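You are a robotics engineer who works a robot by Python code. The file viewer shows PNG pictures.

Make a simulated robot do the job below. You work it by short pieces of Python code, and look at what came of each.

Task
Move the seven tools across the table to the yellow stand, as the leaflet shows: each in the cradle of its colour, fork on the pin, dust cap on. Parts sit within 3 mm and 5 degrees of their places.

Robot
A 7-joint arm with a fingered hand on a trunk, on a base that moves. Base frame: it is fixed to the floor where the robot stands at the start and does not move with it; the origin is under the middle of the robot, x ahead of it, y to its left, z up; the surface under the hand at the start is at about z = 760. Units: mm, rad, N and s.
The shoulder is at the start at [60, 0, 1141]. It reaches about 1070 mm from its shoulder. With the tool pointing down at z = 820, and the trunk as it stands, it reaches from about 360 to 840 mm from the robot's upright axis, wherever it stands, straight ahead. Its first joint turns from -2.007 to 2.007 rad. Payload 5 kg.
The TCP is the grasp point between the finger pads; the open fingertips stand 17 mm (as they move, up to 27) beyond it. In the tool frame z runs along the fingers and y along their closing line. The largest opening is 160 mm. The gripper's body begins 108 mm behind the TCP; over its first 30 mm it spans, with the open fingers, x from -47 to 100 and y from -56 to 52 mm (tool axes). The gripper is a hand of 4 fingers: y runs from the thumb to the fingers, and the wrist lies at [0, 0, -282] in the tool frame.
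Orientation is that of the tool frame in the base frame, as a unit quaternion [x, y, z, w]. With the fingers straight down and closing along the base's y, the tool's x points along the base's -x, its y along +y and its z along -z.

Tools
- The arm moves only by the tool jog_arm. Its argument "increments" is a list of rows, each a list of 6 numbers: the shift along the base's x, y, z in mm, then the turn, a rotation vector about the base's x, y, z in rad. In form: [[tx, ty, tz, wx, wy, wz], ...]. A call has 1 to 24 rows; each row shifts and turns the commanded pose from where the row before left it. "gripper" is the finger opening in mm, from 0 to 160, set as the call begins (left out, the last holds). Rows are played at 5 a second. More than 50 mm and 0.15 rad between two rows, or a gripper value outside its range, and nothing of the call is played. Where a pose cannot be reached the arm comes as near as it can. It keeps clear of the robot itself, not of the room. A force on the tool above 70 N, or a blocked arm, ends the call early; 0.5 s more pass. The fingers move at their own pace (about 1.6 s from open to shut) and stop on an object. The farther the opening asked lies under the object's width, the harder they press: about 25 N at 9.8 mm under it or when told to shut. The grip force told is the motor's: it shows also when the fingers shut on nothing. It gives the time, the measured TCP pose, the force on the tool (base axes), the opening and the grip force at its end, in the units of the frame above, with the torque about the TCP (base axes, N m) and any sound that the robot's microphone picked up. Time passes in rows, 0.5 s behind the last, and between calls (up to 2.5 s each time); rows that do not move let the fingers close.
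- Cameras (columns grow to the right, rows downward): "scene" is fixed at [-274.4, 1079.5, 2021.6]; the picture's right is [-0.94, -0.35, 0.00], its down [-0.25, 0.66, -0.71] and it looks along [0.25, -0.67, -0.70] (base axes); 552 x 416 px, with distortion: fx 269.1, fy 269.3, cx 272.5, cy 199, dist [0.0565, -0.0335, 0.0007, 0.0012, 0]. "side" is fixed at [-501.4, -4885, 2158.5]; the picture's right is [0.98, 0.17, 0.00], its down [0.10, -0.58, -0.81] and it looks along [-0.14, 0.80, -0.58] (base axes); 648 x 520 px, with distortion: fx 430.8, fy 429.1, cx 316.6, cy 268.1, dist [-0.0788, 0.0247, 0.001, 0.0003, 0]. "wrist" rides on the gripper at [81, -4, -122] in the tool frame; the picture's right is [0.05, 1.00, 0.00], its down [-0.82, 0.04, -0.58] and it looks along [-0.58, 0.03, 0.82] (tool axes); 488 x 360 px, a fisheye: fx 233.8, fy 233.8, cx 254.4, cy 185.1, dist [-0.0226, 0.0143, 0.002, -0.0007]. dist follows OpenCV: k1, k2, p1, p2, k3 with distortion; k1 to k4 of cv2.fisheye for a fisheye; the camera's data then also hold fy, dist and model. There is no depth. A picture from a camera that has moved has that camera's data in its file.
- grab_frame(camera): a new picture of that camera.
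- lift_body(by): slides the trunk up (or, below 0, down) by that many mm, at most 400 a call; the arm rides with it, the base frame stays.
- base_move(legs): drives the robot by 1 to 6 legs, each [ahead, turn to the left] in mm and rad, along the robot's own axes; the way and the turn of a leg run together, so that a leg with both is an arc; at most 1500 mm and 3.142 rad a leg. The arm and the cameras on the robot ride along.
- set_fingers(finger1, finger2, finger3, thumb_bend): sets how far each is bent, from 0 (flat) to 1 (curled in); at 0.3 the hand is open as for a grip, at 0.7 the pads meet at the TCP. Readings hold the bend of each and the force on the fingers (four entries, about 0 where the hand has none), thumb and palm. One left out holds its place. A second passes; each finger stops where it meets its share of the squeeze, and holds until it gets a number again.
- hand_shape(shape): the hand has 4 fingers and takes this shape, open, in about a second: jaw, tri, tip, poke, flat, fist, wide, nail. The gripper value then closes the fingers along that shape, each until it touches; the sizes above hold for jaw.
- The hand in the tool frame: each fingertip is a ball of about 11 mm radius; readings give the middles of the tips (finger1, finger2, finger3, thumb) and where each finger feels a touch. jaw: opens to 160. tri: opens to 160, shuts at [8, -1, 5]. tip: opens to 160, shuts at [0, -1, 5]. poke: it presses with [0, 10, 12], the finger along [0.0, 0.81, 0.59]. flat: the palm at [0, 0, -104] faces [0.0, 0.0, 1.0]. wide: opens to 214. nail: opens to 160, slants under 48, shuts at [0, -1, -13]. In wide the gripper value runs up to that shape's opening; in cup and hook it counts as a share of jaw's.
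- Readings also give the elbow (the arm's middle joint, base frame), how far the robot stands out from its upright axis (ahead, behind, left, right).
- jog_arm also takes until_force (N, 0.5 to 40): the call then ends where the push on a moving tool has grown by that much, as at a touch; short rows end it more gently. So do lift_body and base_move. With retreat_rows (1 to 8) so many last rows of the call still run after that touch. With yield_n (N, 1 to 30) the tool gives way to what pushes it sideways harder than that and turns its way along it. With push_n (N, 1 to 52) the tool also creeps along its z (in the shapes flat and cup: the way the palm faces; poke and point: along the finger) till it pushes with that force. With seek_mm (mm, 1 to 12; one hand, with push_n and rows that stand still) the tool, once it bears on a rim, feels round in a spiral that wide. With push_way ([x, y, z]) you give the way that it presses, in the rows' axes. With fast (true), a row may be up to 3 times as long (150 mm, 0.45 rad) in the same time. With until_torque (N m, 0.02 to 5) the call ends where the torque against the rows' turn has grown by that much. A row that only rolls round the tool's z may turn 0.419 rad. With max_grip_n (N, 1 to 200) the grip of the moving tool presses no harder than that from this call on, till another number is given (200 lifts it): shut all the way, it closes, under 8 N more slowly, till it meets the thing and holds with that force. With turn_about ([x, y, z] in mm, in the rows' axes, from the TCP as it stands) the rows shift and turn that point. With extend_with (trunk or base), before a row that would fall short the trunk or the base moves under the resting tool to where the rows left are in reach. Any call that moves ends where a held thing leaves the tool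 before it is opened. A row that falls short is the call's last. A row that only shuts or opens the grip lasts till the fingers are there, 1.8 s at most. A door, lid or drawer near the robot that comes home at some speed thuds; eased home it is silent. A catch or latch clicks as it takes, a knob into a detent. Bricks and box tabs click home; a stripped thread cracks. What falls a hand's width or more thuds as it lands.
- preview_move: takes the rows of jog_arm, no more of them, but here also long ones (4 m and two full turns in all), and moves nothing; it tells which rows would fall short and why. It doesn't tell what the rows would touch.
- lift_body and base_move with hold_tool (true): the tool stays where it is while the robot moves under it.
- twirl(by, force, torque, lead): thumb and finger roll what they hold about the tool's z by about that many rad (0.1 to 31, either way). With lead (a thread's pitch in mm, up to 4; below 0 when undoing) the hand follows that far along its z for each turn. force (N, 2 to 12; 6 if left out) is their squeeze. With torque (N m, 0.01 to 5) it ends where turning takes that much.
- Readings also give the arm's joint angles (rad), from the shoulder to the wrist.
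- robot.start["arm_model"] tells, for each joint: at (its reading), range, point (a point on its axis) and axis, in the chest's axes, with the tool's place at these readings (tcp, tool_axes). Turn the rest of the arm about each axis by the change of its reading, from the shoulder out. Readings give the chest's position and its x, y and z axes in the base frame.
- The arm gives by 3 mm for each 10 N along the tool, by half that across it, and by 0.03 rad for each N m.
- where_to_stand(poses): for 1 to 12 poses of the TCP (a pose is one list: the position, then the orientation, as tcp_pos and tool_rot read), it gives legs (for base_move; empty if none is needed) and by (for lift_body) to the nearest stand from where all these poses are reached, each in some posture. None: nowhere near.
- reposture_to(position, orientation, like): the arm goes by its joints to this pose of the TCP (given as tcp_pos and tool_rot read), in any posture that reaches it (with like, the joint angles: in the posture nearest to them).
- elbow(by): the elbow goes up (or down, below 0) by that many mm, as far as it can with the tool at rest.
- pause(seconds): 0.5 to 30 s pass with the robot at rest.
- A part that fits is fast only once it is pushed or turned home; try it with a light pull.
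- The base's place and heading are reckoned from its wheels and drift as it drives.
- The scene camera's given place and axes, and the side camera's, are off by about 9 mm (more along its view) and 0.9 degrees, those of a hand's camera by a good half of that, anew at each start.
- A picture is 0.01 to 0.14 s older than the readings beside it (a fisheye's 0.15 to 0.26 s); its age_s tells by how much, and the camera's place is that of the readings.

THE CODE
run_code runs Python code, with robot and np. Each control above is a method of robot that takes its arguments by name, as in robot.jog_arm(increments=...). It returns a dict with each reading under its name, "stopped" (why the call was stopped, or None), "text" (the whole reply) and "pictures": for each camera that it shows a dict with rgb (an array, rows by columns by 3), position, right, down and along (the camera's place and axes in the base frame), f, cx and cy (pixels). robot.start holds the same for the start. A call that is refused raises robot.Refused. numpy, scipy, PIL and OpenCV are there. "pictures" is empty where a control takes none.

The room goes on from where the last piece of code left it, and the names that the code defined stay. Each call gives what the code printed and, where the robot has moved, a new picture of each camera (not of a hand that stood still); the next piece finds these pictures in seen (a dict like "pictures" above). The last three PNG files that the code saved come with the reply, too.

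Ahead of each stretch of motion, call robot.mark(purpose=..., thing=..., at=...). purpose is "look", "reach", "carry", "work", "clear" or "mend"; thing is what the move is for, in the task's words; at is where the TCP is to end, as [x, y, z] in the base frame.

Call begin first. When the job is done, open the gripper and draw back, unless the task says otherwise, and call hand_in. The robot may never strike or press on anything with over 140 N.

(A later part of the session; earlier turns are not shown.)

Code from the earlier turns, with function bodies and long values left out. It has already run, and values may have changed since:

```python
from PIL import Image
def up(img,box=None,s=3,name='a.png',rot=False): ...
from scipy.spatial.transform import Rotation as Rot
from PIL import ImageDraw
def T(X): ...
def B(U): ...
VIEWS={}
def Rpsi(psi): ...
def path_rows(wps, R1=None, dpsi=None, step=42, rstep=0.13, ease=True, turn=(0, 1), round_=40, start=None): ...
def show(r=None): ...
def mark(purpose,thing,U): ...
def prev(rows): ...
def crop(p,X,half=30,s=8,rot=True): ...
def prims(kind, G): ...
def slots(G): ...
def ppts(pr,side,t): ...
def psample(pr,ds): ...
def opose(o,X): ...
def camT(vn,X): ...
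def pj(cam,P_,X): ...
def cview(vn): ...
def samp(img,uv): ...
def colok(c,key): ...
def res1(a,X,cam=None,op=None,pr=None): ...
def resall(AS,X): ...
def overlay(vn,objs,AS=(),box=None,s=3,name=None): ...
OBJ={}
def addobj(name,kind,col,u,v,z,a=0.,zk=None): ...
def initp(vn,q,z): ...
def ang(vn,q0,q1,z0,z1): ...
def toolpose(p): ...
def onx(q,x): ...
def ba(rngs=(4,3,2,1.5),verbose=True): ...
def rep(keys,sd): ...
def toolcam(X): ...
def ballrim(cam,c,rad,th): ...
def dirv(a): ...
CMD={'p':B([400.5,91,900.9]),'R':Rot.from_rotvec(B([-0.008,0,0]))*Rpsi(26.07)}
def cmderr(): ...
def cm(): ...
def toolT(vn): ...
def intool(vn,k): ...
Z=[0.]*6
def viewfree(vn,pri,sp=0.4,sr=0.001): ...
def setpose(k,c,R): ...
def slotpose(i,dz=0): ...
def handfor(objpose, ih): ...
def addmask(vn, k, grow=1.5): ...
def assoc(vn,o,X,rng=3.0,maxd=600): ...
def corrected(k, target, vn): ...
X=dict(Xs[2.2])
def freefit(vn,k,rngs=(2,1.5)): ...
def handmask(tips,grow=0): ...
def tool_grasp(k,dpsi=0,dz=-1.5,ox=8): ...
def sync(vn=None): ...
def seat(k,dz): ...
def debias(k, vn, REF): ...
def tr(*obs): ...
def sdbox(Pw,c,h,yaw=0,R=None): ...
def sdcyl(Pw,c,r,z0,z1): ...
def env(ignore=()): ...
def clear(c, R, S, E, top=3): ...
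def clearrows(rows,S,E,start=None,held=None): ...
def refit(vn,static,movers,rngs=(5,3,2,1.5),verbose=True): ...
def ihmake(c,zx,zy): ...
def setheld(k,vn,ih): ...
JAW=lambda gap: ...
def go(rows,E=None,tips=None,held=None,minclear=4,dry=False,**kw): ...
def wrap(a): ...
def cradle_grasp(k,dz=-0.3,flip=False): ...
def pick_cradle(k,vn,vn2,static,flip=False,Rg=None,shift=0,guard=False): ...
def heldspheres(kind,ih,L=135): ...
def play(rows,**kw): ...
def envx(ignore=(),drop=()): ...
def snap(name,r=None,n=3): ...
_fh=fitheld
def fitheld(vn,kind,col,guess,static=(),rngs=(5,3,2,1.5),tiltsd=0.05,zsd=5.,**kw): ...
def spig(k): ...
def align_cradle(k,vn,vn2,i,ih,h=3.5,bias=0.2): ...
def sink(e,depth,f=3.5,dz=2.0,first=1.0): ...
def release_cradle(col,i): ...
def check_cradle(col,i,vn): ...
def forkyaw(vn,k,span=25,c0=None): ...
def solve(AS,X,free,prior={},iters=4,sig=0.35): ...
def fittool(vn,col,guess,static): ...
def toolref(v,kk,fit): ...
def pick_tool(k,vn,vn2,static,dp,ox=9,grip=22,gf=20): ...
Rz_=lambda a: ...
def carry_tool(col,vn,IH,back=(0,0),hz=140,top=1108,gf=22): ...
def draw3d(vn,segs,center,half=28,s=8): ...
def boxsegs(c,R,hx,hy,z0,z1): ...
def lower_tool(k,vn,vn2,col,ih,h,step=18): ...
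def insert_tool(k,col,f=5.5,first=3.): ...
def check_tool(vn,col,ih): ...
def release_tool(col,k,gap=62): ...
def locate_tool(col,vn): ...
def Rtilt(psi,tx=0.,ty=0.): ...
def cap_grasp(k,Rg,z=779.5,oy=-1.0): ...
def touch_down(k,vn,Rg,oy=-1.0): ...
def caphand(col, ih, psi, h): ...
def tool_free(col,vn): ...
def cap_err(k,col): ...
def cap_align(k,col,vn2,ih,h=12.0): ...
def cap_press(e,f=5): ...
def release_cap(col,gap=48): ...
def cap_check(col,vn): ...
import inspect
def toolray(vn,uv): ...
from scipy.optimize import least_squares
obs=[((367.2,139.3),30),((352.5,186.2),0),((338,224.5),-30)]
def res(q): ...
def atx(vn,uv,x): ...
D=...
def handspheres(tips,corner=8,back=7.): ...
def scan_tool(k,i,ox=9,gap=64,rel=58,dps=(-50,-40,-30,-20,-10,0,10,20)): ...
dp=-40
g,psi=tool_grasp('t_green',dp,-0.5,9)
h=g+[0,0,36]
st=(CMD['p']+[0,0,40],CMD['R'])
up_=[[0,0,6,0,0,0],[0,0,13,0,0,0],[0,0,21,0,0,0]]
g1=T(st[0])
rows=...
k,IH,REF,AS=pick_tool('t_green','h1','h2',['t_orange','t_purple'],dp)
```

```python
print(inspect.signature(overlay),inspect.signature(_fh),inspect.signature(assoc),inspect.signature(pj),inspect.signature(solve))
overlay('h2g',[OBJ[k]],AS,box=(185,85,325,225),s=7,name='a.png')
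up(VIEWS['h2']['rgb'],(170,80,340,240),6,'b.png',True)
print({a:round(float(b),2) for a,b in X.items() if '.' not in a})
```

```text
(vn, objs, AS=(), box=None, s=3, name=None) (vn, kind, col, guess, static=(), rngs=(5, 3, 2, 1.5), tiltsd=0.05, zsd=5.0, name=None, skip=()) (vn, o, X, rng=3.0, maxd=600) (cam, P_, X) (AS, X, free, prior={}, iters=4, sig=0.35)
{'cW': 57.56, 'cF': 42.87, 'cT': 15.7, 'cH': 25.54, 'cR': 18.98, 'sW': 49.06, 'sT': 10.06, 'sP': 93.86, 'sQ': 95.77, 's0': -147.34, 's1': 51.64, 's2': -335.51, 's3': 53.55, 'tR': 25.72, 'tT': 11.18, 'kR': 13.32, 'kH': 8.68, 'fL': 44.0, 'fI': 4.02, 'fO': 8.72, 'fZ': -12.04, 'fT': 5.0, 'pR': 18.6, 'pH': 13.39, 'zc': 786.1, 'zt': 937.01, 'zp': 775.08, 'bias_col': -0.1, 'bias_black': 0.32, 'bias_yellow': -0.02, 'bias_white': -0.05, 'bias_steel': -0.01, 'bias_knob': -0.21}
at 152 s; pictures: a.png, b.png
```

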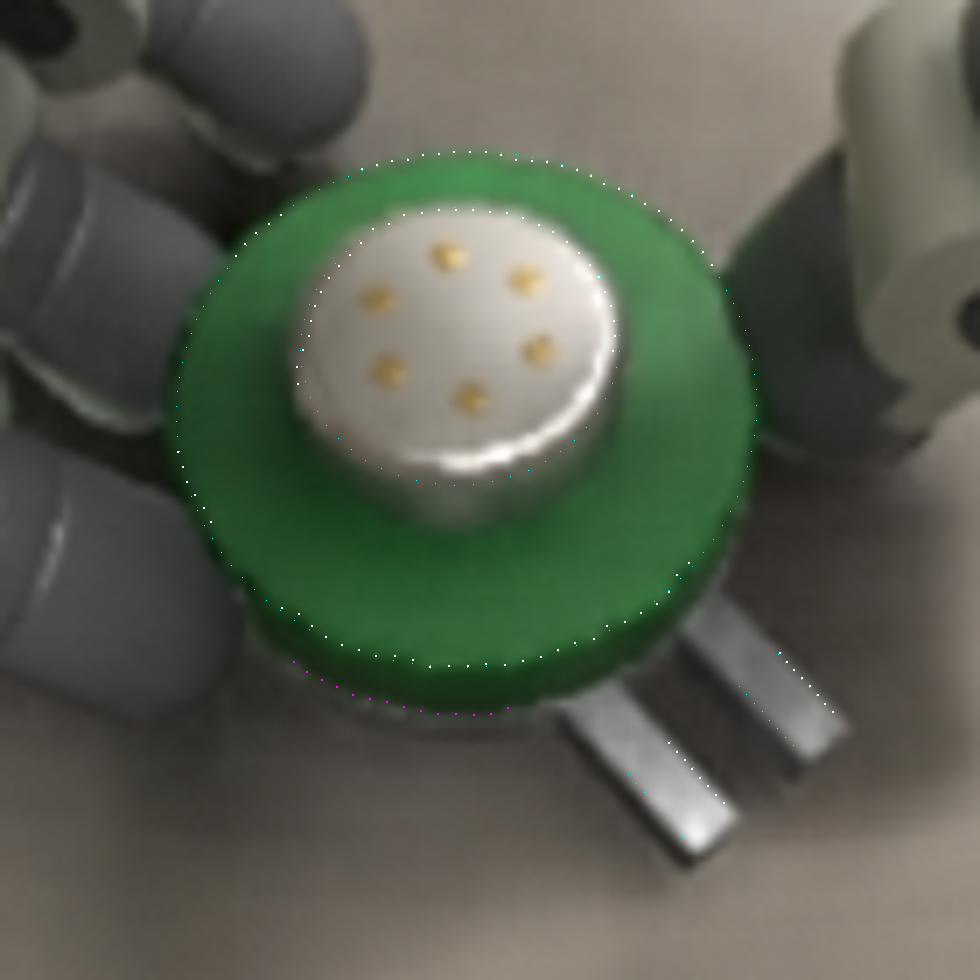

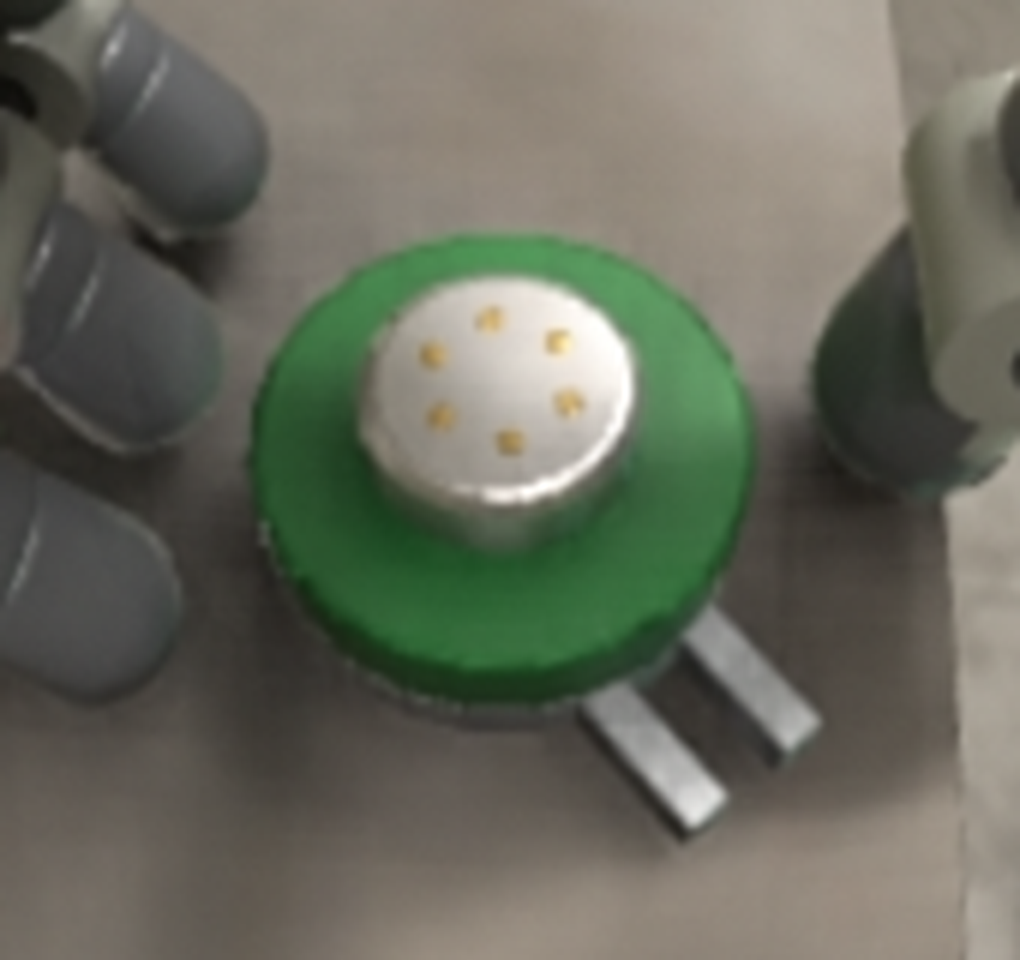

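```python
import types
fs=[(n,f) for n,f in globals().items() if isinstance(f,types.FunctionType)]
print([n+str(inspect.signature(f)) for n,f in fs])
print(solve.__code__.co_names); print({a:(type(b),getattr(b,'shape',None)) for a,b in AS[-1].items()}); print(OBJ[k])
```

```text
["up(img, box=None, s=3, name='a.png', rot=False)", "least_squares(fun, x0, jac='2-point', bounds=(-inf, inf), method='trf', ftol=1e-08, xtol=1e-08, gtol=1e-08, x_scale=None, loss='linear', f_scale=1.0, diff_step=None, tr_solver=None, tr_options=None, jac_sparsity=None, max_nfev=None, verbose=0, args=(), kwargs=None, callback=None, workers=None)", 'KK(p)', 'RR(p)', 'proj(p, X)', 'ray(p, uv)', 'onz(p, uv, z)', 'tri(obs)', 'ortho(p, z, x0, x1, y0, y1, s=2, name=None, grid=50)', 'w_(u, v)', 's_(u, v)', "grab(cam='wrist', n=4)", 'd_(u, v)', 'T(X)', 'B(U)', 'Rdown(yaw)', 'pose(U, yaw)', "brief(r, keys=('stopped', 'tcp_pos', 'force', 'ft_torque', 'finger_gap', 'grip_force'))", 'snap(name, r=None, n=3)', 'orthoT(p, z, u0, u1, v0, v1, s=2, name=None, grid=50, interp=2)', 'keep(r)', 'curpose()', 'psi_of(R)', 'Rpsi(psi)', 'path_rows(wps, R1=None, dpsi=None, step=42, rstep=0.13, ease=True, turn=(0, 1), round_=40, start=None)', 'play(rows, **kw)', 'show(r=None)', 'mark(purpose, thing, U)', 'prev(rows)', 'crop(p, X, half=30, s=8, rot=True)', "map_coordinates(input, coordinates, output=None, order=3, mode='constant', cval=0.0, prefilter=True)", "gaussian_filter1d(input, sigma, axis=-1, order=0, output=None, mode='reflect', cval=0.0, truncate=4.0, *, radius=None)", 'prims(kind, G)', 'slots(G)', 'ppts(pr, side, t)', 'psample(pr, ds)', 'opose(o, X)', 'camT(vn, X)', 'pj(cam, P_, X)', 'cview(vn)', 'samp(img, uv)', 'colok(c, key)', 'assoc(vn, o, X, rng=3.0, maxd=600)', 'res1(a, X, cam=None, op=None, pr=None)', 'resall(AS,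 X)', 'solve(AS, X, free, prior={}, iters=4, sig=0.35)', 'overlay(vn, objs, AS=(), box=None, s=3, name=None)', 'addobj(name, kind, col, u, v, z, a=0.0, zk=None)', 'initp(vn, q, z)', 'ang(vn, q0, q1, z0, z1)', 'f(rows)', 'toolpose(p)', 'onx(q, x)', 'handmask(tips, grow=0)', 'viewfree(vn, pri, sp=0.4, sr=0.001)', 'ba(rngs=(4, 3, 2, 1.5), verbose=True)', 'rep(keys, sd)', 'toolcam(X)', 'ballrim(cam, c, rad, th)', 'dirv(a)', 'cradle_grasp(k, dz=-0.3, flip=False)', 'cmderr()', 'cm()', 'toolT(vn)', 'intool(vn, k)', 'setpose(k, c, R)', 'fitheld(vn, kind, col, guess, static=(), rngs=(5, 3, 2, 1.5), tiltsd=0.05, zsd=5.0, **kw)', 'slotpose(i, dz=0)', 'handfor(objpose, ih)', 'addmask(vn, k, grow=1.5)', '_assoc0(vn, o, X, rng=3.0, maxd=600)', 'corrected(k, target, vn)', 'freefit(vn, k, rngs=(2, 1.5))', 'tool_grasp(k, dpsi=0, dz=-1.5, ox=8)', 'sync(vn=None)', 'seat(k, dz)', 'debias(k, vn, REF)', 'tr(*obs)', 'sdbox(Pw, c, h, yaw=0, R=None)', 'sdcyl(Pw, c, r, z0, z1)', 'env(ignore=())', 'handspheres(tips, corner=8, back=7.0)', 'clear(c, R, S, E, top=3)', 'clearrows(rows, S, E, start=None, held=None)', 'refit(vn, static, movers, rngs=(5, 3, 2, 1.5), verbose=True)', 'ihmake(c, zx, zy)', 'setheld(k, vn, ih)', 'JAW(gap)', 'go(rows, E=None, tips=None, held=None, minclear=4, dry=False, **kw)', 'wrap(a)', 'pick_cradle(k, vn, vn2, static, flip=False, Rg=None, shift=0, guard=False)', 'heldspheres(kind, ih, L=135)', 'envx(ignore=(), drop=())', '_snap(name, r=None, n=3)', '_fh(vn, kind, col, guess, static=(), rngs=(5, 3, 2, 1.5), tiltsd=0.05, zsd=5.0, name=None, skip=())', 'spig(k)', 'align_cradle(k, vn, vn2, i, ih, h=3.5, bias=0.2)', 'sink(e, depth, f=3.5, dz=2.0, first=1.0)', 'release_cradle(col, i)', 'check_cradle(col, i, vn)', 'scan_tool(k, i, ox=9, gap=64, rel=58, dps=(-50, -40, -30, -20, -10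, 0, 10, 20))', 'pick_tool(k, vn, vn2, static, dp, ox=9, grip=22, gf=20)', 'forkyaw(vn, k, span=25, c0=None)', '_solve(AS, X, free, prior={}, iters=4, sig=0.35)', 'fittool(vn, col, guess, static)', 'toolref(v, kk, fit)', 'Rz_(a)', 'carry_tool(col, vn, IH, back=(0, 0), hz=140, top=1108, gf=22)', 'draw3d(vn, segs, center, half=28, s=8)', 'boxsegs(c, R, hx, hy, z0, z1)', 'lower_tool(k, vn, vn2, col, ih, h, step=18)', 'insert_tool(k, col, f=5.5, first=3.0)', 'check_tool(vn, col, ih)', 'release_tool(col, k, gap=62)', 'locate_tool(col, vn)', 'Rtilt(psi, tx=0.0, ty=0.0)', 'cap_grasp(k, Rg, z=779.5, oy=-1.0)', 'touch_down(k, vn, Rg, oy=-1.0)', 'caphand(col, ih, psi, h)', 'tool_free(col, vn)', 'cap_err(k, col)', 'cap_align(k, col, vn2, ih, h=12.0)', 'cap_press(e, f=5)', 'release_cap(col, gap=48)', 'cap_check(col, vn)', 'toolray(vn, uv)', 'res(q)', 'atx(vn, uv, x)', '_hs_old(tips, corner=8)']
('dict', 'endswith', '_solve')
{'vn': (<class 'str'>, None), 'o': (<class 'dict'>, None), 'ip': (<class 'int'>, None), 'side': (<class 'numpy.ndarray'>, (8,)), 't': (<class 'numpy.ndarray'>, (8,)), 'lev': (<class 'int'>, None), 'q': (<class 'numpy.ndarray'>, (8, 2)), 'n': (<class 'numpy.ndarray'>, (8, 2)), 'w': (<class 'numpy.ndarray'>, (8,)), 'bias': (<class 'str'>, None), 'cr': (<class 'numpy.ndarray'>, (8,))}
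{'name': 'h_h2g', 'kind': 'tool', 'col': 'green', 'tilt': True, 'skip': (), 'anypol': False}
at 152 s; pictures: none, as the robot has not moved
```

```python
from scipy import ndimage as ndi
def pindet(vn,o):
    p=VIEWS[vn]; c,R=opose(o,X); cam=camT(vn,X); top=c+R[:,2]*X['kH']
    th=np.linspace(0,2*np.pi,24,endpoint=False); ring=pj(cam,top+10.8*(np.outer(np.cos(th),R[:,0])+np.outer(np.sin(th),R[:,1])),X)
    m=Image.new('L',(p['rgb'].shape[1],p['rgb'].shape[0]),0); ImageDraw.Draw(m).polygon([tuple(q) for q in ring],fill=1); m=np.array(m)>0
    a=p['rgb'].astype(float); y=((a[...,0]+a[...,1])/2-a[...,2]); y=ndi.gaussian_filter(y,0.5); y-=np.median(y[m]); y[~m]=0
    mx=(ndi.maximum_filter(y,5)==y)&(y>0.35*y.max())&(y>6); out=[]
    for r_,c_ in sorted(zip(*np.nonzero(mx)),key=lambda q:-y[q])[:6]:
        q=np.array([c_,r_],float)
        for _ in range(3):
            yy,xx=np.mgrid[r_-4:r_+5,c_-4:c_+5]; w=np.clip(y[r_-4:r_+5,c_-4:c_+5]-0.25*y[r_,c_],0,None)*(np.hypot(xx-q[0],yy-q[1])<3.2); q=np.array([(w*xx).sum(),(w*yy).sum()])/w.sum()
        out.append(q)
    return np.array(out)
def pin3(o,Xx,G):
    c,R=opose(o,Xx); th=np.radians(G[2]+60*np.arange(6)); return c+R[:,2]*G[1]+G[0]*(np.outer(np.cos(th),R[:,0])+np.outer(np.sin(th),R[:,1]))
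def pinres(vn,o,Xx,G,Q):
    uv=pj(camT(vn,Xx),pin3(o,Xx,G),Xx); d=Q[:,None]-uv[None]; j=np.linalg.norm(d,axis=2).argmin(1); return d[np.arange(len(Q)),j]
for vn,kk in[('h2','t_green'),('h1','t_green'),('h2','t_orange'),('h1','t_orange')]:
    Q=pindet(vn,OBJ[kk]); best=None
    for ph in(0,15,30,45):
        s=least_squares(lambda G:pinres(vn,OBJ[kk],X,G,Q).ravel(),[7,9.5,ph]); best=s if best is None or s.cost<best.cost else best
    print(vn,kk,len(Q),best.x,np.round(best.fun.reshape(-1,2).mean(0),2),'rms %.2f'%best.fun.std())
```

```text
h2 t_green 6 [ 6.98  9.38 29.99] [-0.33  0.  ] rms 0.18
h1 t_green 6 [ 6.94  9.94 29.76] [-0.22 -0.01] rms 0.11
h2 t_orange 6 [ 7.    9.69 29.35] [ 0.07 -0.1 ] rms 0.09
h1 t_orange 6 [ 7.    9.64 29.68] [-0.  0.] rms 0.05
at 152 s; pictures: none, as the robot has not moved
```

```python
PG=[7.0,9.65,29.8]
def pinfit(vn,k,free='u v z rx ry a',verbose=True):
    o=OBJ[k]; fr=[k+'.'+s for s in free.split()]; sk=o.get('skip',())
    for s in fr: X.setdefault(s,0.)
    for rg in(2,1.5,1.5):
        Q=pindet(vn,o); AS1=[a for a in assoc(vn,o,X,rg) if a['ip']!=1]
        def f(x):
            Y=dict(X); Y.update(zip(fr,x)); e=resall(AS1,Y)
            if isinstance(e,tuple): e=e[0]
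            return np.r_[e/0.35,pinres(vn,o,Y,PG,Q).ravel()/0.15]
        s=least_squares(f,[X[q] for q in fr],loss='soft_l1',x_scale=[0.01 if q[-2:] in('rx','ry') else 1 for q in fr]); X.update(zip(fr,s.x))
    sd=np.sqrt(np.diag(np.linalg.inv(s.jac.T@s.jac))); ih=intool(vn,k); n=2*len(Q)
    if verbose: print('  pinfit',np.round(opose(o,X)[0],2),'a %.2f'%X[k+'.a'],'tilt',round(X.get(k+'.rx',0)*1000,1),round(X.get(k+'.ry',0)*1000,1),'sd',np.round(sd,3),'n',len(s.fun)-n,'mad %.2f'%(np.median(np.abs(s.fun[:-n]))*1.48*0.35),'pins',len(Q),'rms %.2f'%(s.fun[-n:].std()*0.15),'in tool',ih[0],np.round(ih[1][:2,2]*1000,1),'yaw %.2f'%np.degrees(np.arctan2(ih[1][1,0],ih[1][0,0])))
    return ih,AS1
print(np.shape(resall(AS,X)))
ih,AS1=pinfit('h2g',k)
k0,ih0,_=_fh('h2','tool','green',intool('h2','t_green'),['t_orange','t_purple'],(3,2),skip=(2,3)); OBJ[k0]['skip']=(); pinfit('h2',k0)
for vn,col in[('e2g','blue'),('e3','blue'),('e4','blue'),('e5','blue')]:
    kk='h_'+vn
    if kk in OBJ: print(vn,np.round(opose(OBJ[kk],X)[0],2),round(X[kk+'.rx']*1000,1),round(X[kk+'.ry']*1000,1)); pinfit(vn,kk)
```

```text
Traceback (most recent call last):
  File "code95", line 15, in <module>
    print(np.shape(resall(AS,X)))
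          ~~~~~~~~^^^^^^^^^^^^^^
ValueError: setting an array element with a sequence. The requested array has an inhomogeneous shape after 1 dimensions. The detected shape was (8,) + inhomogeneous part.
at 152 s; pictures: none, as the robot has not moved
```

```python
e=resall(AS,X); print(type(e),[np.shape(x) for x in e],[len(a['w']) for a in AS],[np.round(a['w'][:2],2) for a in AS])
def pinfit(vn,k,free='u v z rx ry a',verbose=True):
    o=OBJ[k]; fr=[k+'.'+s for s in free.split()]
    for s in fr: X.setdefault(s,0.)
    for rg in(2,1.5,1.5):
        Q=pindet(vn,o); AS1=[a for a in assoc(vn,o,X,rg) if a['ip']!=1]; W=np.concatenate([a['w'] for a in AS1])
        def f(x):
            Y=dict(X); Y.update(zip(fr,x)); e=np.concatenate(resall(AS1,Y))*W
            return np.r_[e/0.35,pinres(vn,o,Y,PG,Q).ravel()/0.15]
        s=least_squares(f,[X[q] for q in fr],loss='soft_l1',x_scale=[0.01 if q[-2:] in('rx','ry') else 1 for q in fr]); X.update(zip(fr,s.x))
    sd=np.sqrt(np.diag(np.linalg.inv(s.jac.T@s.jac))); ih=intool(vn,k); n=2*len(Q)
    if verbose: print('  pinfit',np.round(opose(o,X)[0],2),'a %.2f'%X[k+'.a'],'tilt',round(X.get(k+'.rx',0)*1000,1),round(X.get(k+'.ry',0)*1000,1),'sd',np.round(sd,3),'n',len(s.fun)-n,'mad %.2f'%(np.median(np.abs(s.fun[:-n]))*1.48*0.35),'pins',len(Q),'rms %.2f'%(s.fun[-n:].std()*0.15),'in tool',ih[0],np.round(ih[1][:2,2]*1000,1),'yaw %.2f'%np.degrees(np.arctan2(ih[1][1,0],ih[1][0,0])))
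    return ih,AS1
ih,AS1=pinfit('h2g',k)
k0,ih0,_=_fh('h2','tool','green',intool('h2','t_green'),['t_orange','t_purple'],(3,2),skip=(2,3)); OBJ[k0]['skip']=(); pinfit('h2',k0)
for vn,col in[('e2g','blue'),('e3','blue'),('e4','blue'),('e5','blue')]:
    kk='h_'+vn
    if kk in OBJ: print(vn,np.round(opose(OBJ[kk],X)[0],2),round(X[kk+'.rx']*1000,1),round(X[kk+'.ry']*1000,1)); pinfit(vn,kk)
```

```text
<class 'list'> [(82,), (29,), (31,), (63,), (14,), (32,), (8,), (8,)] [82, 29, 31, 63, 14, 32, 8, 8] [array([1., 1.]), array([0.6, 0.6]), array([1., 1.]), array([0.6, 0.6]), array([0.6, 0.6]), array([1., 1.]), array([1., 1.]), array([1., 1.])]
  pinfit [526.56 308.61 936.98] a 133.49 tilt -6.6 19.6 sd [0.05 0.15 0.23 0.   0.01 0.18] n 95 mad 0.28 pins 6 rms 0.08 in tool [ 9.05  2.65 -1.74] [ 4.3 18.7] yaw -40.73
  view corr [-0.57, -0.49, 1.79] [-0.3, -0.7, -0.2] n 137 mad 0.21
  held [526.0, 308.49, 935.82, 133.16] tilt -18.3 16.6 sd [0.04 0.12 0.2  4.79 4.94 1.5 ] n 141 mad 0.48 in tool [8.73 1.71 0.54] [16.3 15. ] yaw -40.53
  pinfit [525.64 308.53 936.12] a 133.20 tilt -8.2 -10.0 sd [0.05 0.14 0.22 0.   0.   0.16] n 129 mad 0.26 pins 6 rms 0.07 in tool [8.79 1.36 0.24] [  7.4 -12. ] yaw -40.57
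e2g [622.28 264.01 936.13] -16.4 -5.1
  pinfit [622.05 264.02 936.55] a -158.26 tilt -22.7 -1.3 sd [0.14 0.06 0.22 0.   0.   0.14] n 108 mad 0.19 pins 6 rms 0.08 in tool [9.49 1.81 0.78] [-4.9 20.1] yaw -8.06
e3 [ 625.37  -84.08 1076.1 ] -22.8 2.5
  pinfit [ 625.27  -83.91 1076.21] a -177.55 tilt -33.1 2.4 sd [0.16 0.05 0.25 0.01 0.   0.16] n 95 mad 0.15 pins 6 rms 0.05 in tool [9.32 2.88 1.72] [-0.8 28.6] yaw -8.74
e4 [ 627.12  -88.27 1015.62] -6.9 -13.4
  pinfit [ 626.83  -88.11 1015.97] a -178.63 tilt -13.9 -14.1 sd [0.19 0.05 0.29 0.   0.   0.15] n 85 mad 0.17 pins 6 rms 0.09 in tool [9.36 2.74 1.88] [12.1 31.9] yaw -8.52
e5 [624.9  -89.1  936.85] 2.7 -19.2
  pinfit [624.68 -88.92 937.15] a -178.46 tilt -7.3 -18.2 sd [0.14 0.04 0.22 0.   0.   0.15] n 102 mad 0.17 pins 6 rms 0.10 in tool [9.51 2.81 1.71] [14.2 24.7] yaw -8.68
at 152 s; pictures: none, as the robot has not moved
```

```python
_fittool_old=fittool
def fittool(vn,col,guess,static):
    k,ih,AS=_fh(vn,'tool',col,guess,static,(4,3),skip=(2,3))
    s=forkyaw(vn,k); o=OBJ[k]; o['skip']=()
    ih,AS1=pinfit(vn,k); addmask(vn,k)
    return k,ih,[a for a in AS if a['o'] is not o]+AS1
IH=intool('h2g',k)
r=carry_tool('green','h2g',IH,back=(-0.4,0))
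snap('h3'); k,ih,AS=fittool('h3','green',IH,['stand']); c,R=opose(OBJ[k],X); print(c-seat('s_green',20)[0], wrap(X[k+'.a']-X['s_green.a']))
```

```text
[ 632.89 -190.13 1075.2 ] -39.80330689691361
clear after the lift (11.7, 'rack', 'held', 0)
plan 22 rows; every row is in reach ; clear (99,)
t 156.5 stop None T [ 635.5 -191.4 1076.2] psi -39.99 zdir [ 7. 19.] F [-0.6  0.4 -3.5] M [-0.05  0.01  0.  ] gap 38.9 gf 21.9
    ['mean force: [-0.05, 0.47, -4.07]', 'touch: [[25.6, 23.8, 5.9], [2.6, 28.6, 5.2], -, [0.8, -20.6, 3.9]]', "joints allow a turn about the tool's z of: [6.283, -1.222]"]
   meas-cmd [ 2.6  -1.31  1.  ] [ 1.8  1.8 -3.2]
[[30.2, 30.2, 6.5], [-0.2, 34.3, 7.4], [-30.7, 18.8, 3.1], [0.4, -30.6, 3.1]] [8.4, 10.8, 0.1, 0.1, 18.5, 0.1]
  view corr [-1.25, 0.85, 0.72] [-1.2, 0.9, -0.4] n 207 mad 0.17
  held [629.88, -182.64, 1076.44, -179.21] tilt -11.0 -1.0 sd [0.15 0.1  0.26 4.95 5.73 1.5 ] n 94 mad 0.30 in tool [ 8.83  3.81 -1.05] [14.  20.5] yaw -40.74
  pinfit [ 629.62 -182.37 1077.04] a -178.17 tilt -9.7 6.7 sd [0.15 0.1  0.27 0.   0.   0.17] n 75 mad 0.21 pins 6 rms 0.09 in tool [ 9.21  3.86 -1.66] [ 7.4 24.6] yaw -41.77
[  2.    -0.04 140.02] 0.901527159563102
at 157 s; pictures: scene, wrist, side
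```

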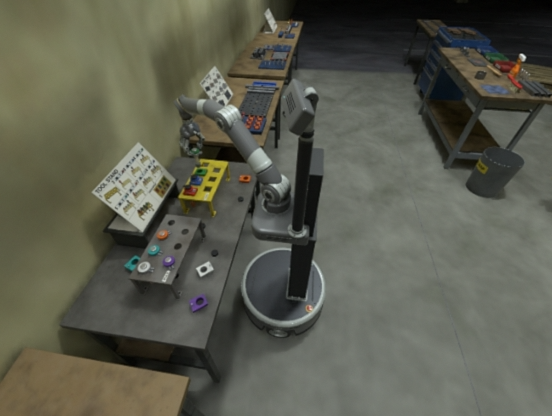

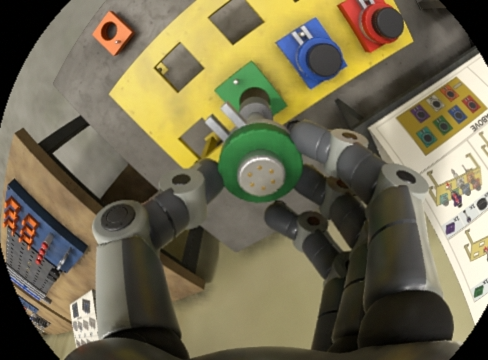

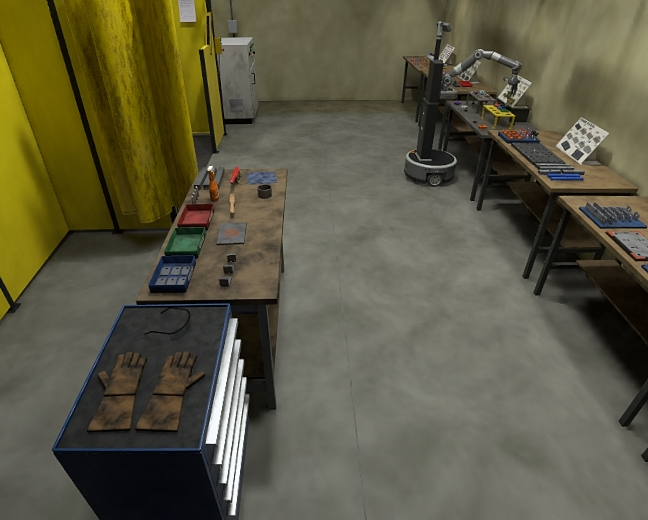

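```python
c,R=opose(OBJ[k],X)
segs=[]
for z,rr in[(-60,17),(-95,10),(-132,8)]:
    th=np.linspace(0,2*np.pi,9); pts=[c+R[:,2]*z+rr*(np.cos(t)*R[:,0]+np.sin(t)*R[:,1]) for t in th]; segs+=[(pts[i],pts[i+1]) for i in range(8)][::2]
a=draw3d('h3',segs,c-R[:,2]*90,half=40,s=10); Image.fromarray(a).save('a.png')
up(VIEWS['h3']['rgb'],(210,55,300,145),10,'b.png',True)
```

```text
at 157 s; pictures: a.png, b.png
```

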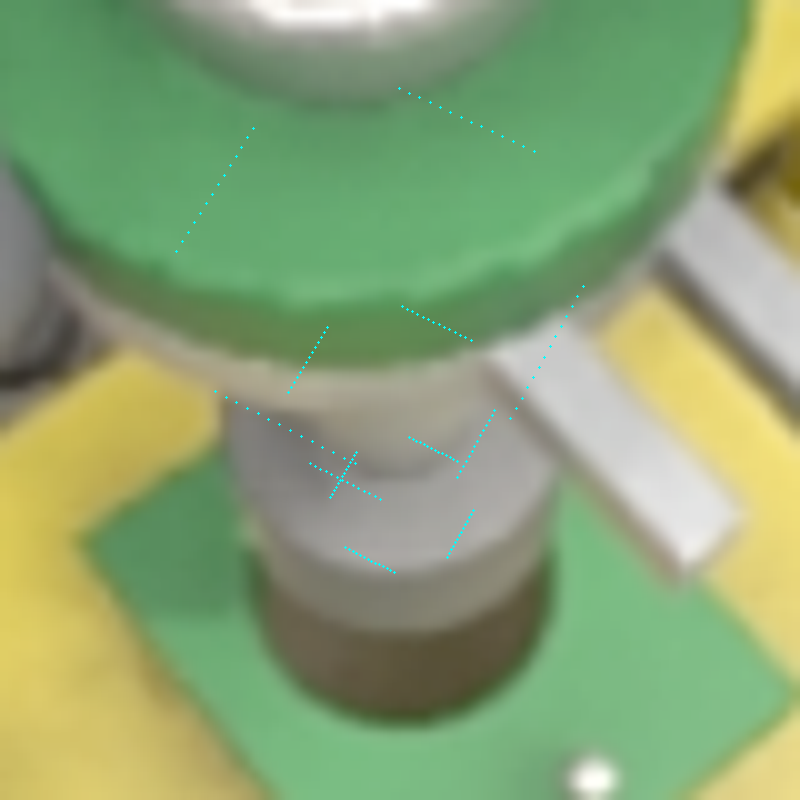

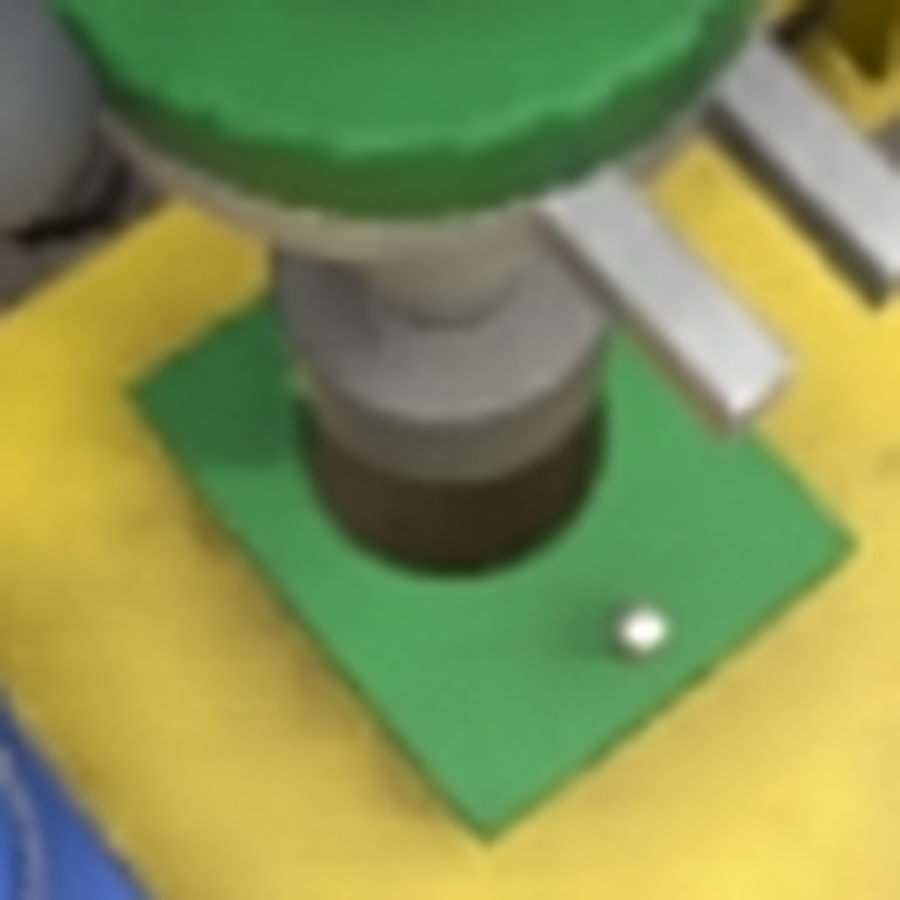

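```python
def rimpts(vn,k,d,r,off=(0,0),arc=80,n=33):
    c,R=opose(OBJ[k],X); cam=camT(vn,X); tc,tR=toolT(vn); ex=tR[:,0]-R[:,2]*(tR[:,0]@R[:,2]); ex/=np.linalg.norm(ex); ey=np.cross(R[:,2],ex)
    th=np.radians(np.linspace(-arc,arc,n)); P_=c-R[:,2]*d+np.array([off[0],off[1],0])+r*(np.outer(np.cos(th),ex)+np.outer(np.sin(th),ey))
    return pj(cam,P_,X)
def rimfit(vn,k,pts,d0,r0,free=('d','r')):
    def f(x):
        q=dict(d=d0,r=r0,y=0.,x=0.); q.update(zip(free,x)); tR=toolT(vn)[1]; off=tR[:2,1]*q['y']+tR[:2,0]*q['x']
        uv=rimpts(vn,k,q['d'],q['r'],off,130,521); return [np.linalg.norm(uv-p,axis=1).min() for p in pts]
    s=least_squares(f,[dict(d=d0,r=r0,y=0.,x=0.)[a] for a in free],diff_step=None,jac='3-point'); return dict(zip(free,np.round(s.x,2))),np.round(np.abs(s.fun).max(),2)
bb=lambda x,y:np.array([300-x/10-0.5,145-y/10-0.5])
top=[bb(*q) for q in[(277,270),(288,330),(325,380),(380,410),(440,421),(500,412),(555,380),(597,335)]]
bot=[bb(*q) for q in[(305,395),(335,440),(385,470),(445,482),(510,470),(560,437),(592,392)]]
for pts in(top,bot):
    print(rimfit('h3',k,pts,110,16,('d','r','y')))
    for d in(110,120,130): print('  d',d,rimfit('h3',k,pts,d,16,('r','y','x')))
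c,R=opose(OBJ[k],X); print(c-seat('s_green',0)[0],c-R[:,2]*130-seat('s_green',0)[0])
hole=[bb(*q) for q in[(298,430),(315,495),(370,552),(450,577),(540,552),(595,490),(607,425)]]
Pz=np.array([ (lambda o,d: o+d*(seat('s_green',0)[0][2]-o[2])/d[2])(*(lambda tc,tR,od:(tc+tR@od[0],tR@od[1]))(*toolT('h3'),toolray('h3',q))) for q in hole])
s=least_squares(lambda x:np.linalg.norm(Pz[:,:2]-x[:2],axis=1)-x[2],[627,-182,19]); print(s.x,seat('s_green',0)[0])
```

```text
({'d': np.float64(97.82), 'r': np.float64(16.5), 'y': np.float64(-0.11)}, np.float64(0.26))
  d 110 ({'r': np.float64(17.45), 'y': np.float64(0.42), 'x': np.float64(-4.01)}, np.float64(0.22))
  d 120 ({'r': np.float64(18.27), 'y': np.float64(0.88), 'x': np.float64(-7.36)}, np.float64(0.24))
  d 130 ({'r': np.float64(19.03), 'y': np.float64(1.34), 'x': np.float64(-10.62)}, np.float64(0.24))
({'d': np.float64(123.34), 'r': np.float64(16.84), 'y': np.float64(0.22)}, np.float64(0.15))
  d 110 ({'r': np.float64(15.92), 'y': np.float64(-0.33), 'x': np.float64(3.89)}, np.float64(0.14))
  d 120 ({'r': np.float64(16.7), 'y': np.float64(0.14), 'x': np.float64(0.85)}, np.float64(0.12))
  d 130 ({'r': np.float64(17.08), 'y': np.float64(0.52), 'x': np.float64(-1.65)}, np.float64(0.14))
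[  2.    -0.04 160.02] [ 1.13 -1.31 30.03]
[ 629.16 -185.46   18.86] [ 627.62 -182.33  917.02]
at 157 s; pictures: none, as the robot has not moved
```

```python
def backz(vn,q,z):
    cam=camT(vn,X); s=least_squares(lambda x:pj(cam,np.array([[x[0],x[1],z]]),X)[0]-q,toolT(vn)[0][:2]); return np.r_[s.x,z]
Pz=np.array([backz('h3',q,917.02) for q in hole])
s=least_squares(lambda x:np.linalg.norm(Pz[:,:2]-x[:2],axis=1)-x[2],[627,-182,19]); print(s.x,seat('s_green',0)[0])
def ptool(vn,q):
    c,R=toolT(vn); return pj(camT(vn,X),(c+R@np.array(q,float))[None],X)[0]
s=least_squares(lambda q:np.concatenate([ptool('g6',[x+q[0],q[1],q[2]])-(np.array(uv)-0.5) for uv,x in obs]),[10,55,-20]); print(s.x,s.fun); xo=s.x[0]
def atx(vn,uv,x):
    return least_squares(lambda q:ptool(vn,[x,q[0],q[1]])-(np.array(uv)-0.5),[0,-30]).x
for vn,(a,b,c_,d) in D.items():
    print(vn,atx(vn,a,30+xo),atx(vn,b,30.5+xo),atx(vn,c_,12.3),atx(vn,d,14))
print([ (a,round(float(b),4)) for a,b in X.items() if a.startswith('cam') or a.startswith('w.')])
```

```text
[ 627.59 -182.45   18.84] [ 627.62 -182.33  917.02]
[ 11.86  56.03 -20.03] [-0.77 -0.41 -0.11  0.48  1.06  0.07]
d1 [ 62.1  -21.99] [ 66.75 -60.88] [-57.88 -20.69] [-71.6 -59.7]
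g1 [ 57.34 -20.22] [ 64.23 -59.45] [-52.95 -20.44] [-69.2  -58.21]
g6 [ 56.29 -20.48] [ 63.72 -59.49] [-51.06 -20.74] [-68.18 -58.54]
g2g [ 52.19 -19.01] [ 61.53 -57.54] [-46.97 -20.11] [-66.44 -56.68]
f5 [ 38.93 -19.  ] [ 54.21 -55.07] [-37.17 -19.56] [-60.37 -53.85]
[]
at 157 s; pictures: none, as the robot has not moved
```

```python
k,ih,AS=lower_tool(k,'h3','h4','green',ih,109,step=12)
c,R=opose(OBJ[k],X); print('bottom',c-R[:,2]*123-seat('s_green',0)[0])
up(VIEWS['h4']['rgb'],(210,55,300,145),10,'b.png',True)
```

```text
t 158.1 stop None T [ 633.2 -190.2 1044.5] psi -40.46 zdir [12. 25.] F [-0.5  0.  -2.7] M [-0.02  0.    0.  ] gap 38.7 gf 22.1
    ['mean force: [-0.26, 0.13, -3.86]', 'touch: [[26.3, 24.2, 6.4], [2.4, 27.9, 6.1], -, [1.4, -20.9, 4.1]]', "joints allow a turn about the tool's z of: [6.283, -1.222]"]
[8.3, 10.9, 0.0, 0.1, 18.6, 0.1]
  view corr [-0.9, 0.89, 1.24] [-2.1, 0.9, 1.2] n 236 mad 0.15
  held [627.18, -180.99, 1046.09, -178.65] tilt 0.4 -10.3 sd [0.15 0.11 0.28 5.1  6.19 1.5 ] n 87 mad 0.31 in tool [ 8.77  3.78 -1.  ] [13.2 19.2] yaw -41.79
  pinfit [ 626.97 -180.76 1046.57] a -178.59 tilt 0.1 -3.7 sd [0.16 0.11 0.28 0.   0.   0.17] n 67 mad 0.17 pins 6 rms 0.09 in tool [ 9.07  3.84 -1.47] [ 8.4 23.7] yaw -41.84
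  error top [ -0.65   1.56 109.54] at -60 [-0.42  1.57] yaw 0.48
bottom [-0.19  1.58  6.54]
at 158 s; pictures: scene, wrist, side, b.png
```

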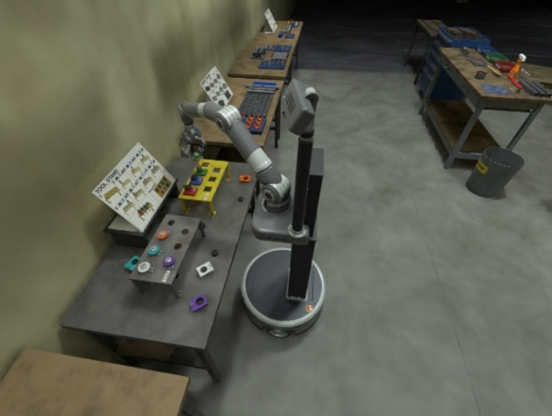

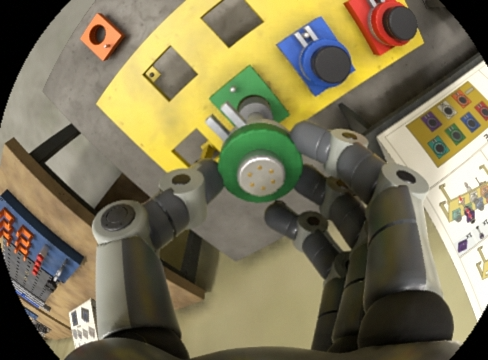

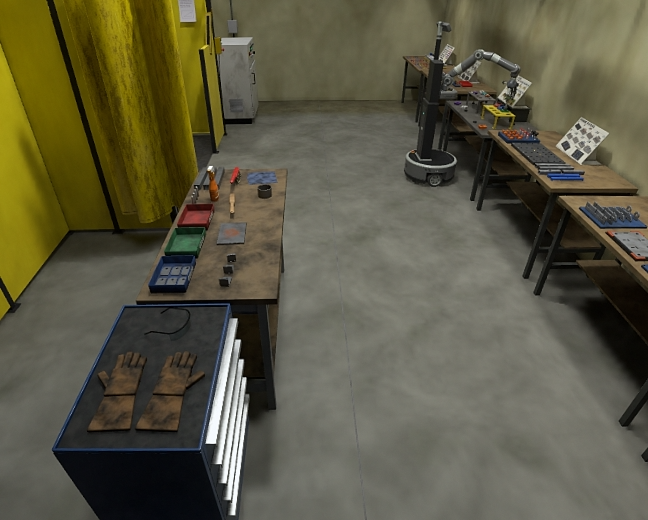

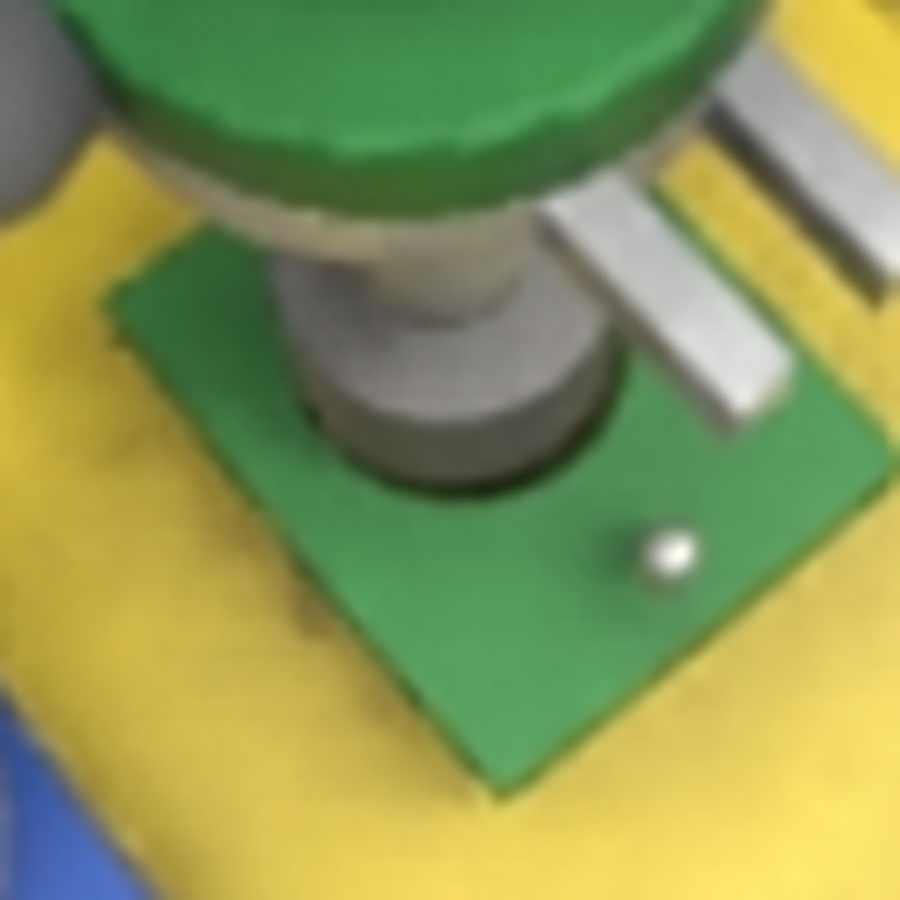

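```python
def feed(k,col,H1,d,f=5.5,first=2.):
    c,R=opose(OBJ[k],X); s=seat('s_'+col,0)[0]; H=c[2]-s[2]; e=(c-(d/R[2,2])*R[:,2]-s)[:2]
    n=int(np.ceil((H-first-H1)/5)); dy=np.radians(wrap(X['s_'+col+'.a']-X[k+'.a']))
    rows=[list(map(float,np.r_[B([-e[0],-e[1],-first]),0,0,0]))]+[[0,0,-float((H-first-H1)/n),0,0,0]]*n+[Z]
    r=play(rows,until_force=f); show(); print(r['finger forces']); return r
r=feed(k,'green',68,120)
k,ih,e=check_tool('h5','green',ih)
```

```text
t 161.1 stop None T [ 631.9 -194.7  981.6] psi -40.46 zdir [12. 25.] F [ 0.2 -0.4 -3.7] M [-0.01 -0.02  0.01] gap 38.7 gf 22.3
    ['touch: [[25.7, 23.0, 6.2], [2.1, 27.5, 6.3], -, [1.1, -21.0, 4.2]]', "joints allow a turn about the tool's z of: [6.283, -1.396]"]
[8.0, 10.1, 0.0, 0.0, 17.3, 0.0]
  view corr [-1.04, 0.23, 1.16] [-1.0, 0.2, 0.4] n 231 mad 0.10
  held [626.38, -183.43, 983.25, -178.58] tilt 9.7 -12.0 sd [0.15 0.1  0.26 5.29 6.26 1.5 ] n 85 mad 0.31 in tool [ 8.81  3.61 -0.93] [ 9.9 12.6] yaw -41.85
  pinfit [ 626.27 -183.33  983.5 ] a -178.38 tilt 12.6 -12.1 sd [0.16 0.1  0.27 0.   0.01 0.19] n 69 mad 0.17 pins 6 rms 0.06 in tool [ 8.96  3.62 -1.17] [ 8.1 10.3] yaw -42.06
  error [-1.35 -1.   46.47] yaw 0.69
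at 161 s; pictures: scene, wrist, side, z.png
```

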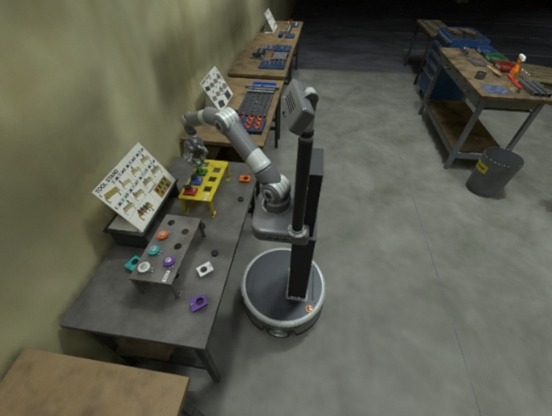

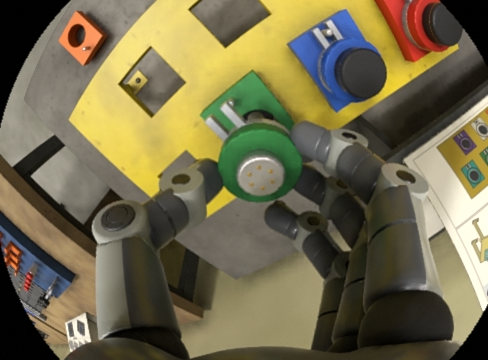

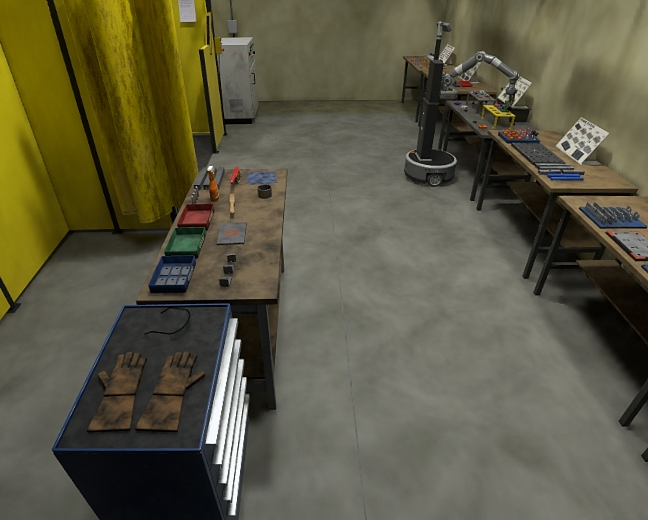

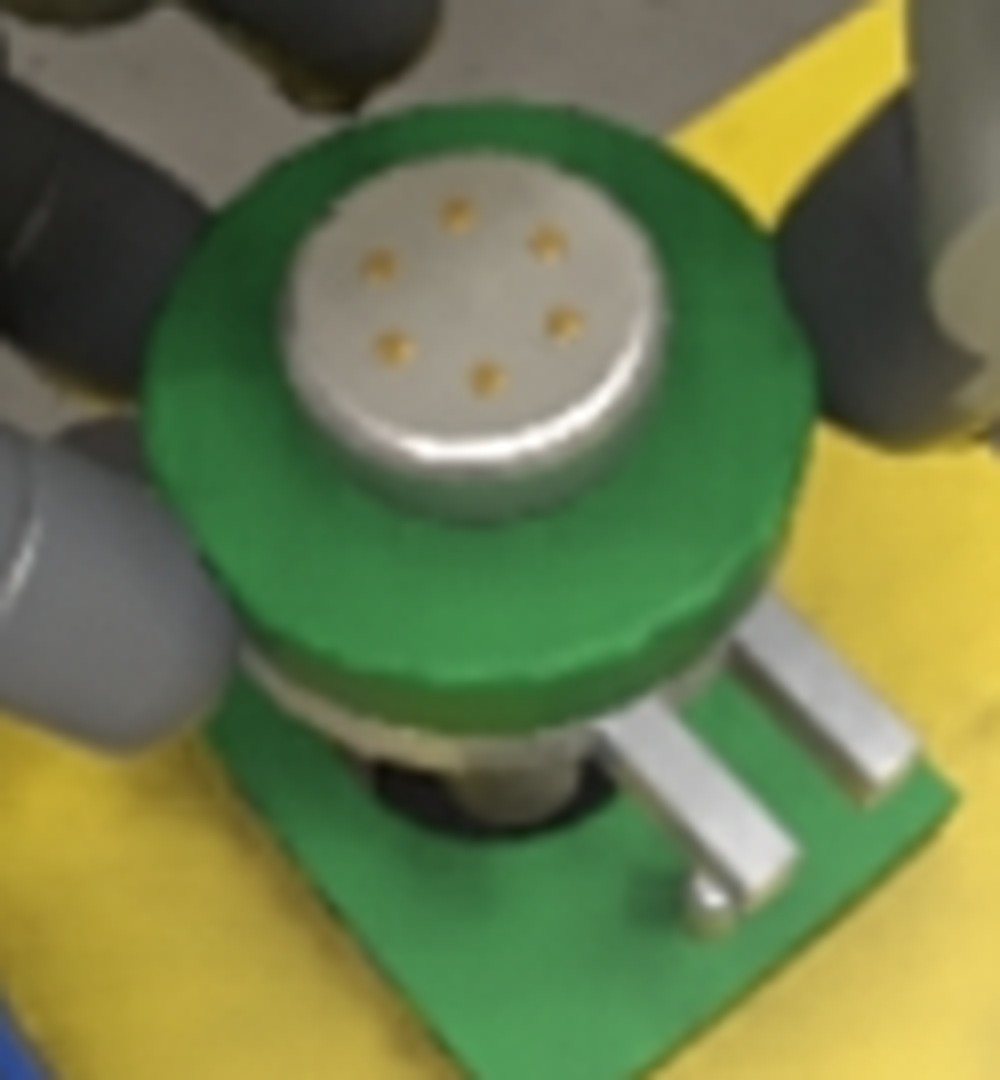

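```python
r=insert_tool(k,'green')
k,ih,e=check_tool('h6','green',ih)
```

```text
t 163.8 stop None T [ 633.6 -191.   935.4] psi -41.29 zdir [12. 30.] F [-0.3 -0.3 -1.9] M [-0.08 -0.   -0.01] gap 38.7 gf 21.9
    ['touch: [[26.1, 22.9, 5.6], [2.1, 26.8, 5.4], -, [1.2, -20.8, 3.7]]', "joints allow a turn about the tool's z of: [6.283, -1.396]"]
[7.9, 10.2, 0.0, 0.0, 17.7, 0.0]
  view corr [-1.53, -0.19, -0.8] [-0.6, -0.7, 0.8] n 297 mad 0.13
  held [626.62, -182.17, 936.96, -179.25] tilt 11.3 6.4 sd [0.13 0.1  0.24 5.77 6.69 1.5 ] n 86 mad 0.27 in tool [ 9.24  3.43 -1.54] [-2.7 26.4] yaw -42.02
  pinfit [ 626.64 -182.19  936.9 ] a -179.44 tilt 11.5 1.0 sd [0.13 0.1  0.24 0.01 0.01 0.23] n 68 mad 0.15 pins 6 rms 0.06 in tool [ 9.21  3.43 -1.48] [ 1.2 22.7] yaw -41.84
  error [-0.98  0.13 -0.13] yaw -0.38
at 164 s; pictures: scene, wrist, side, z.png
```

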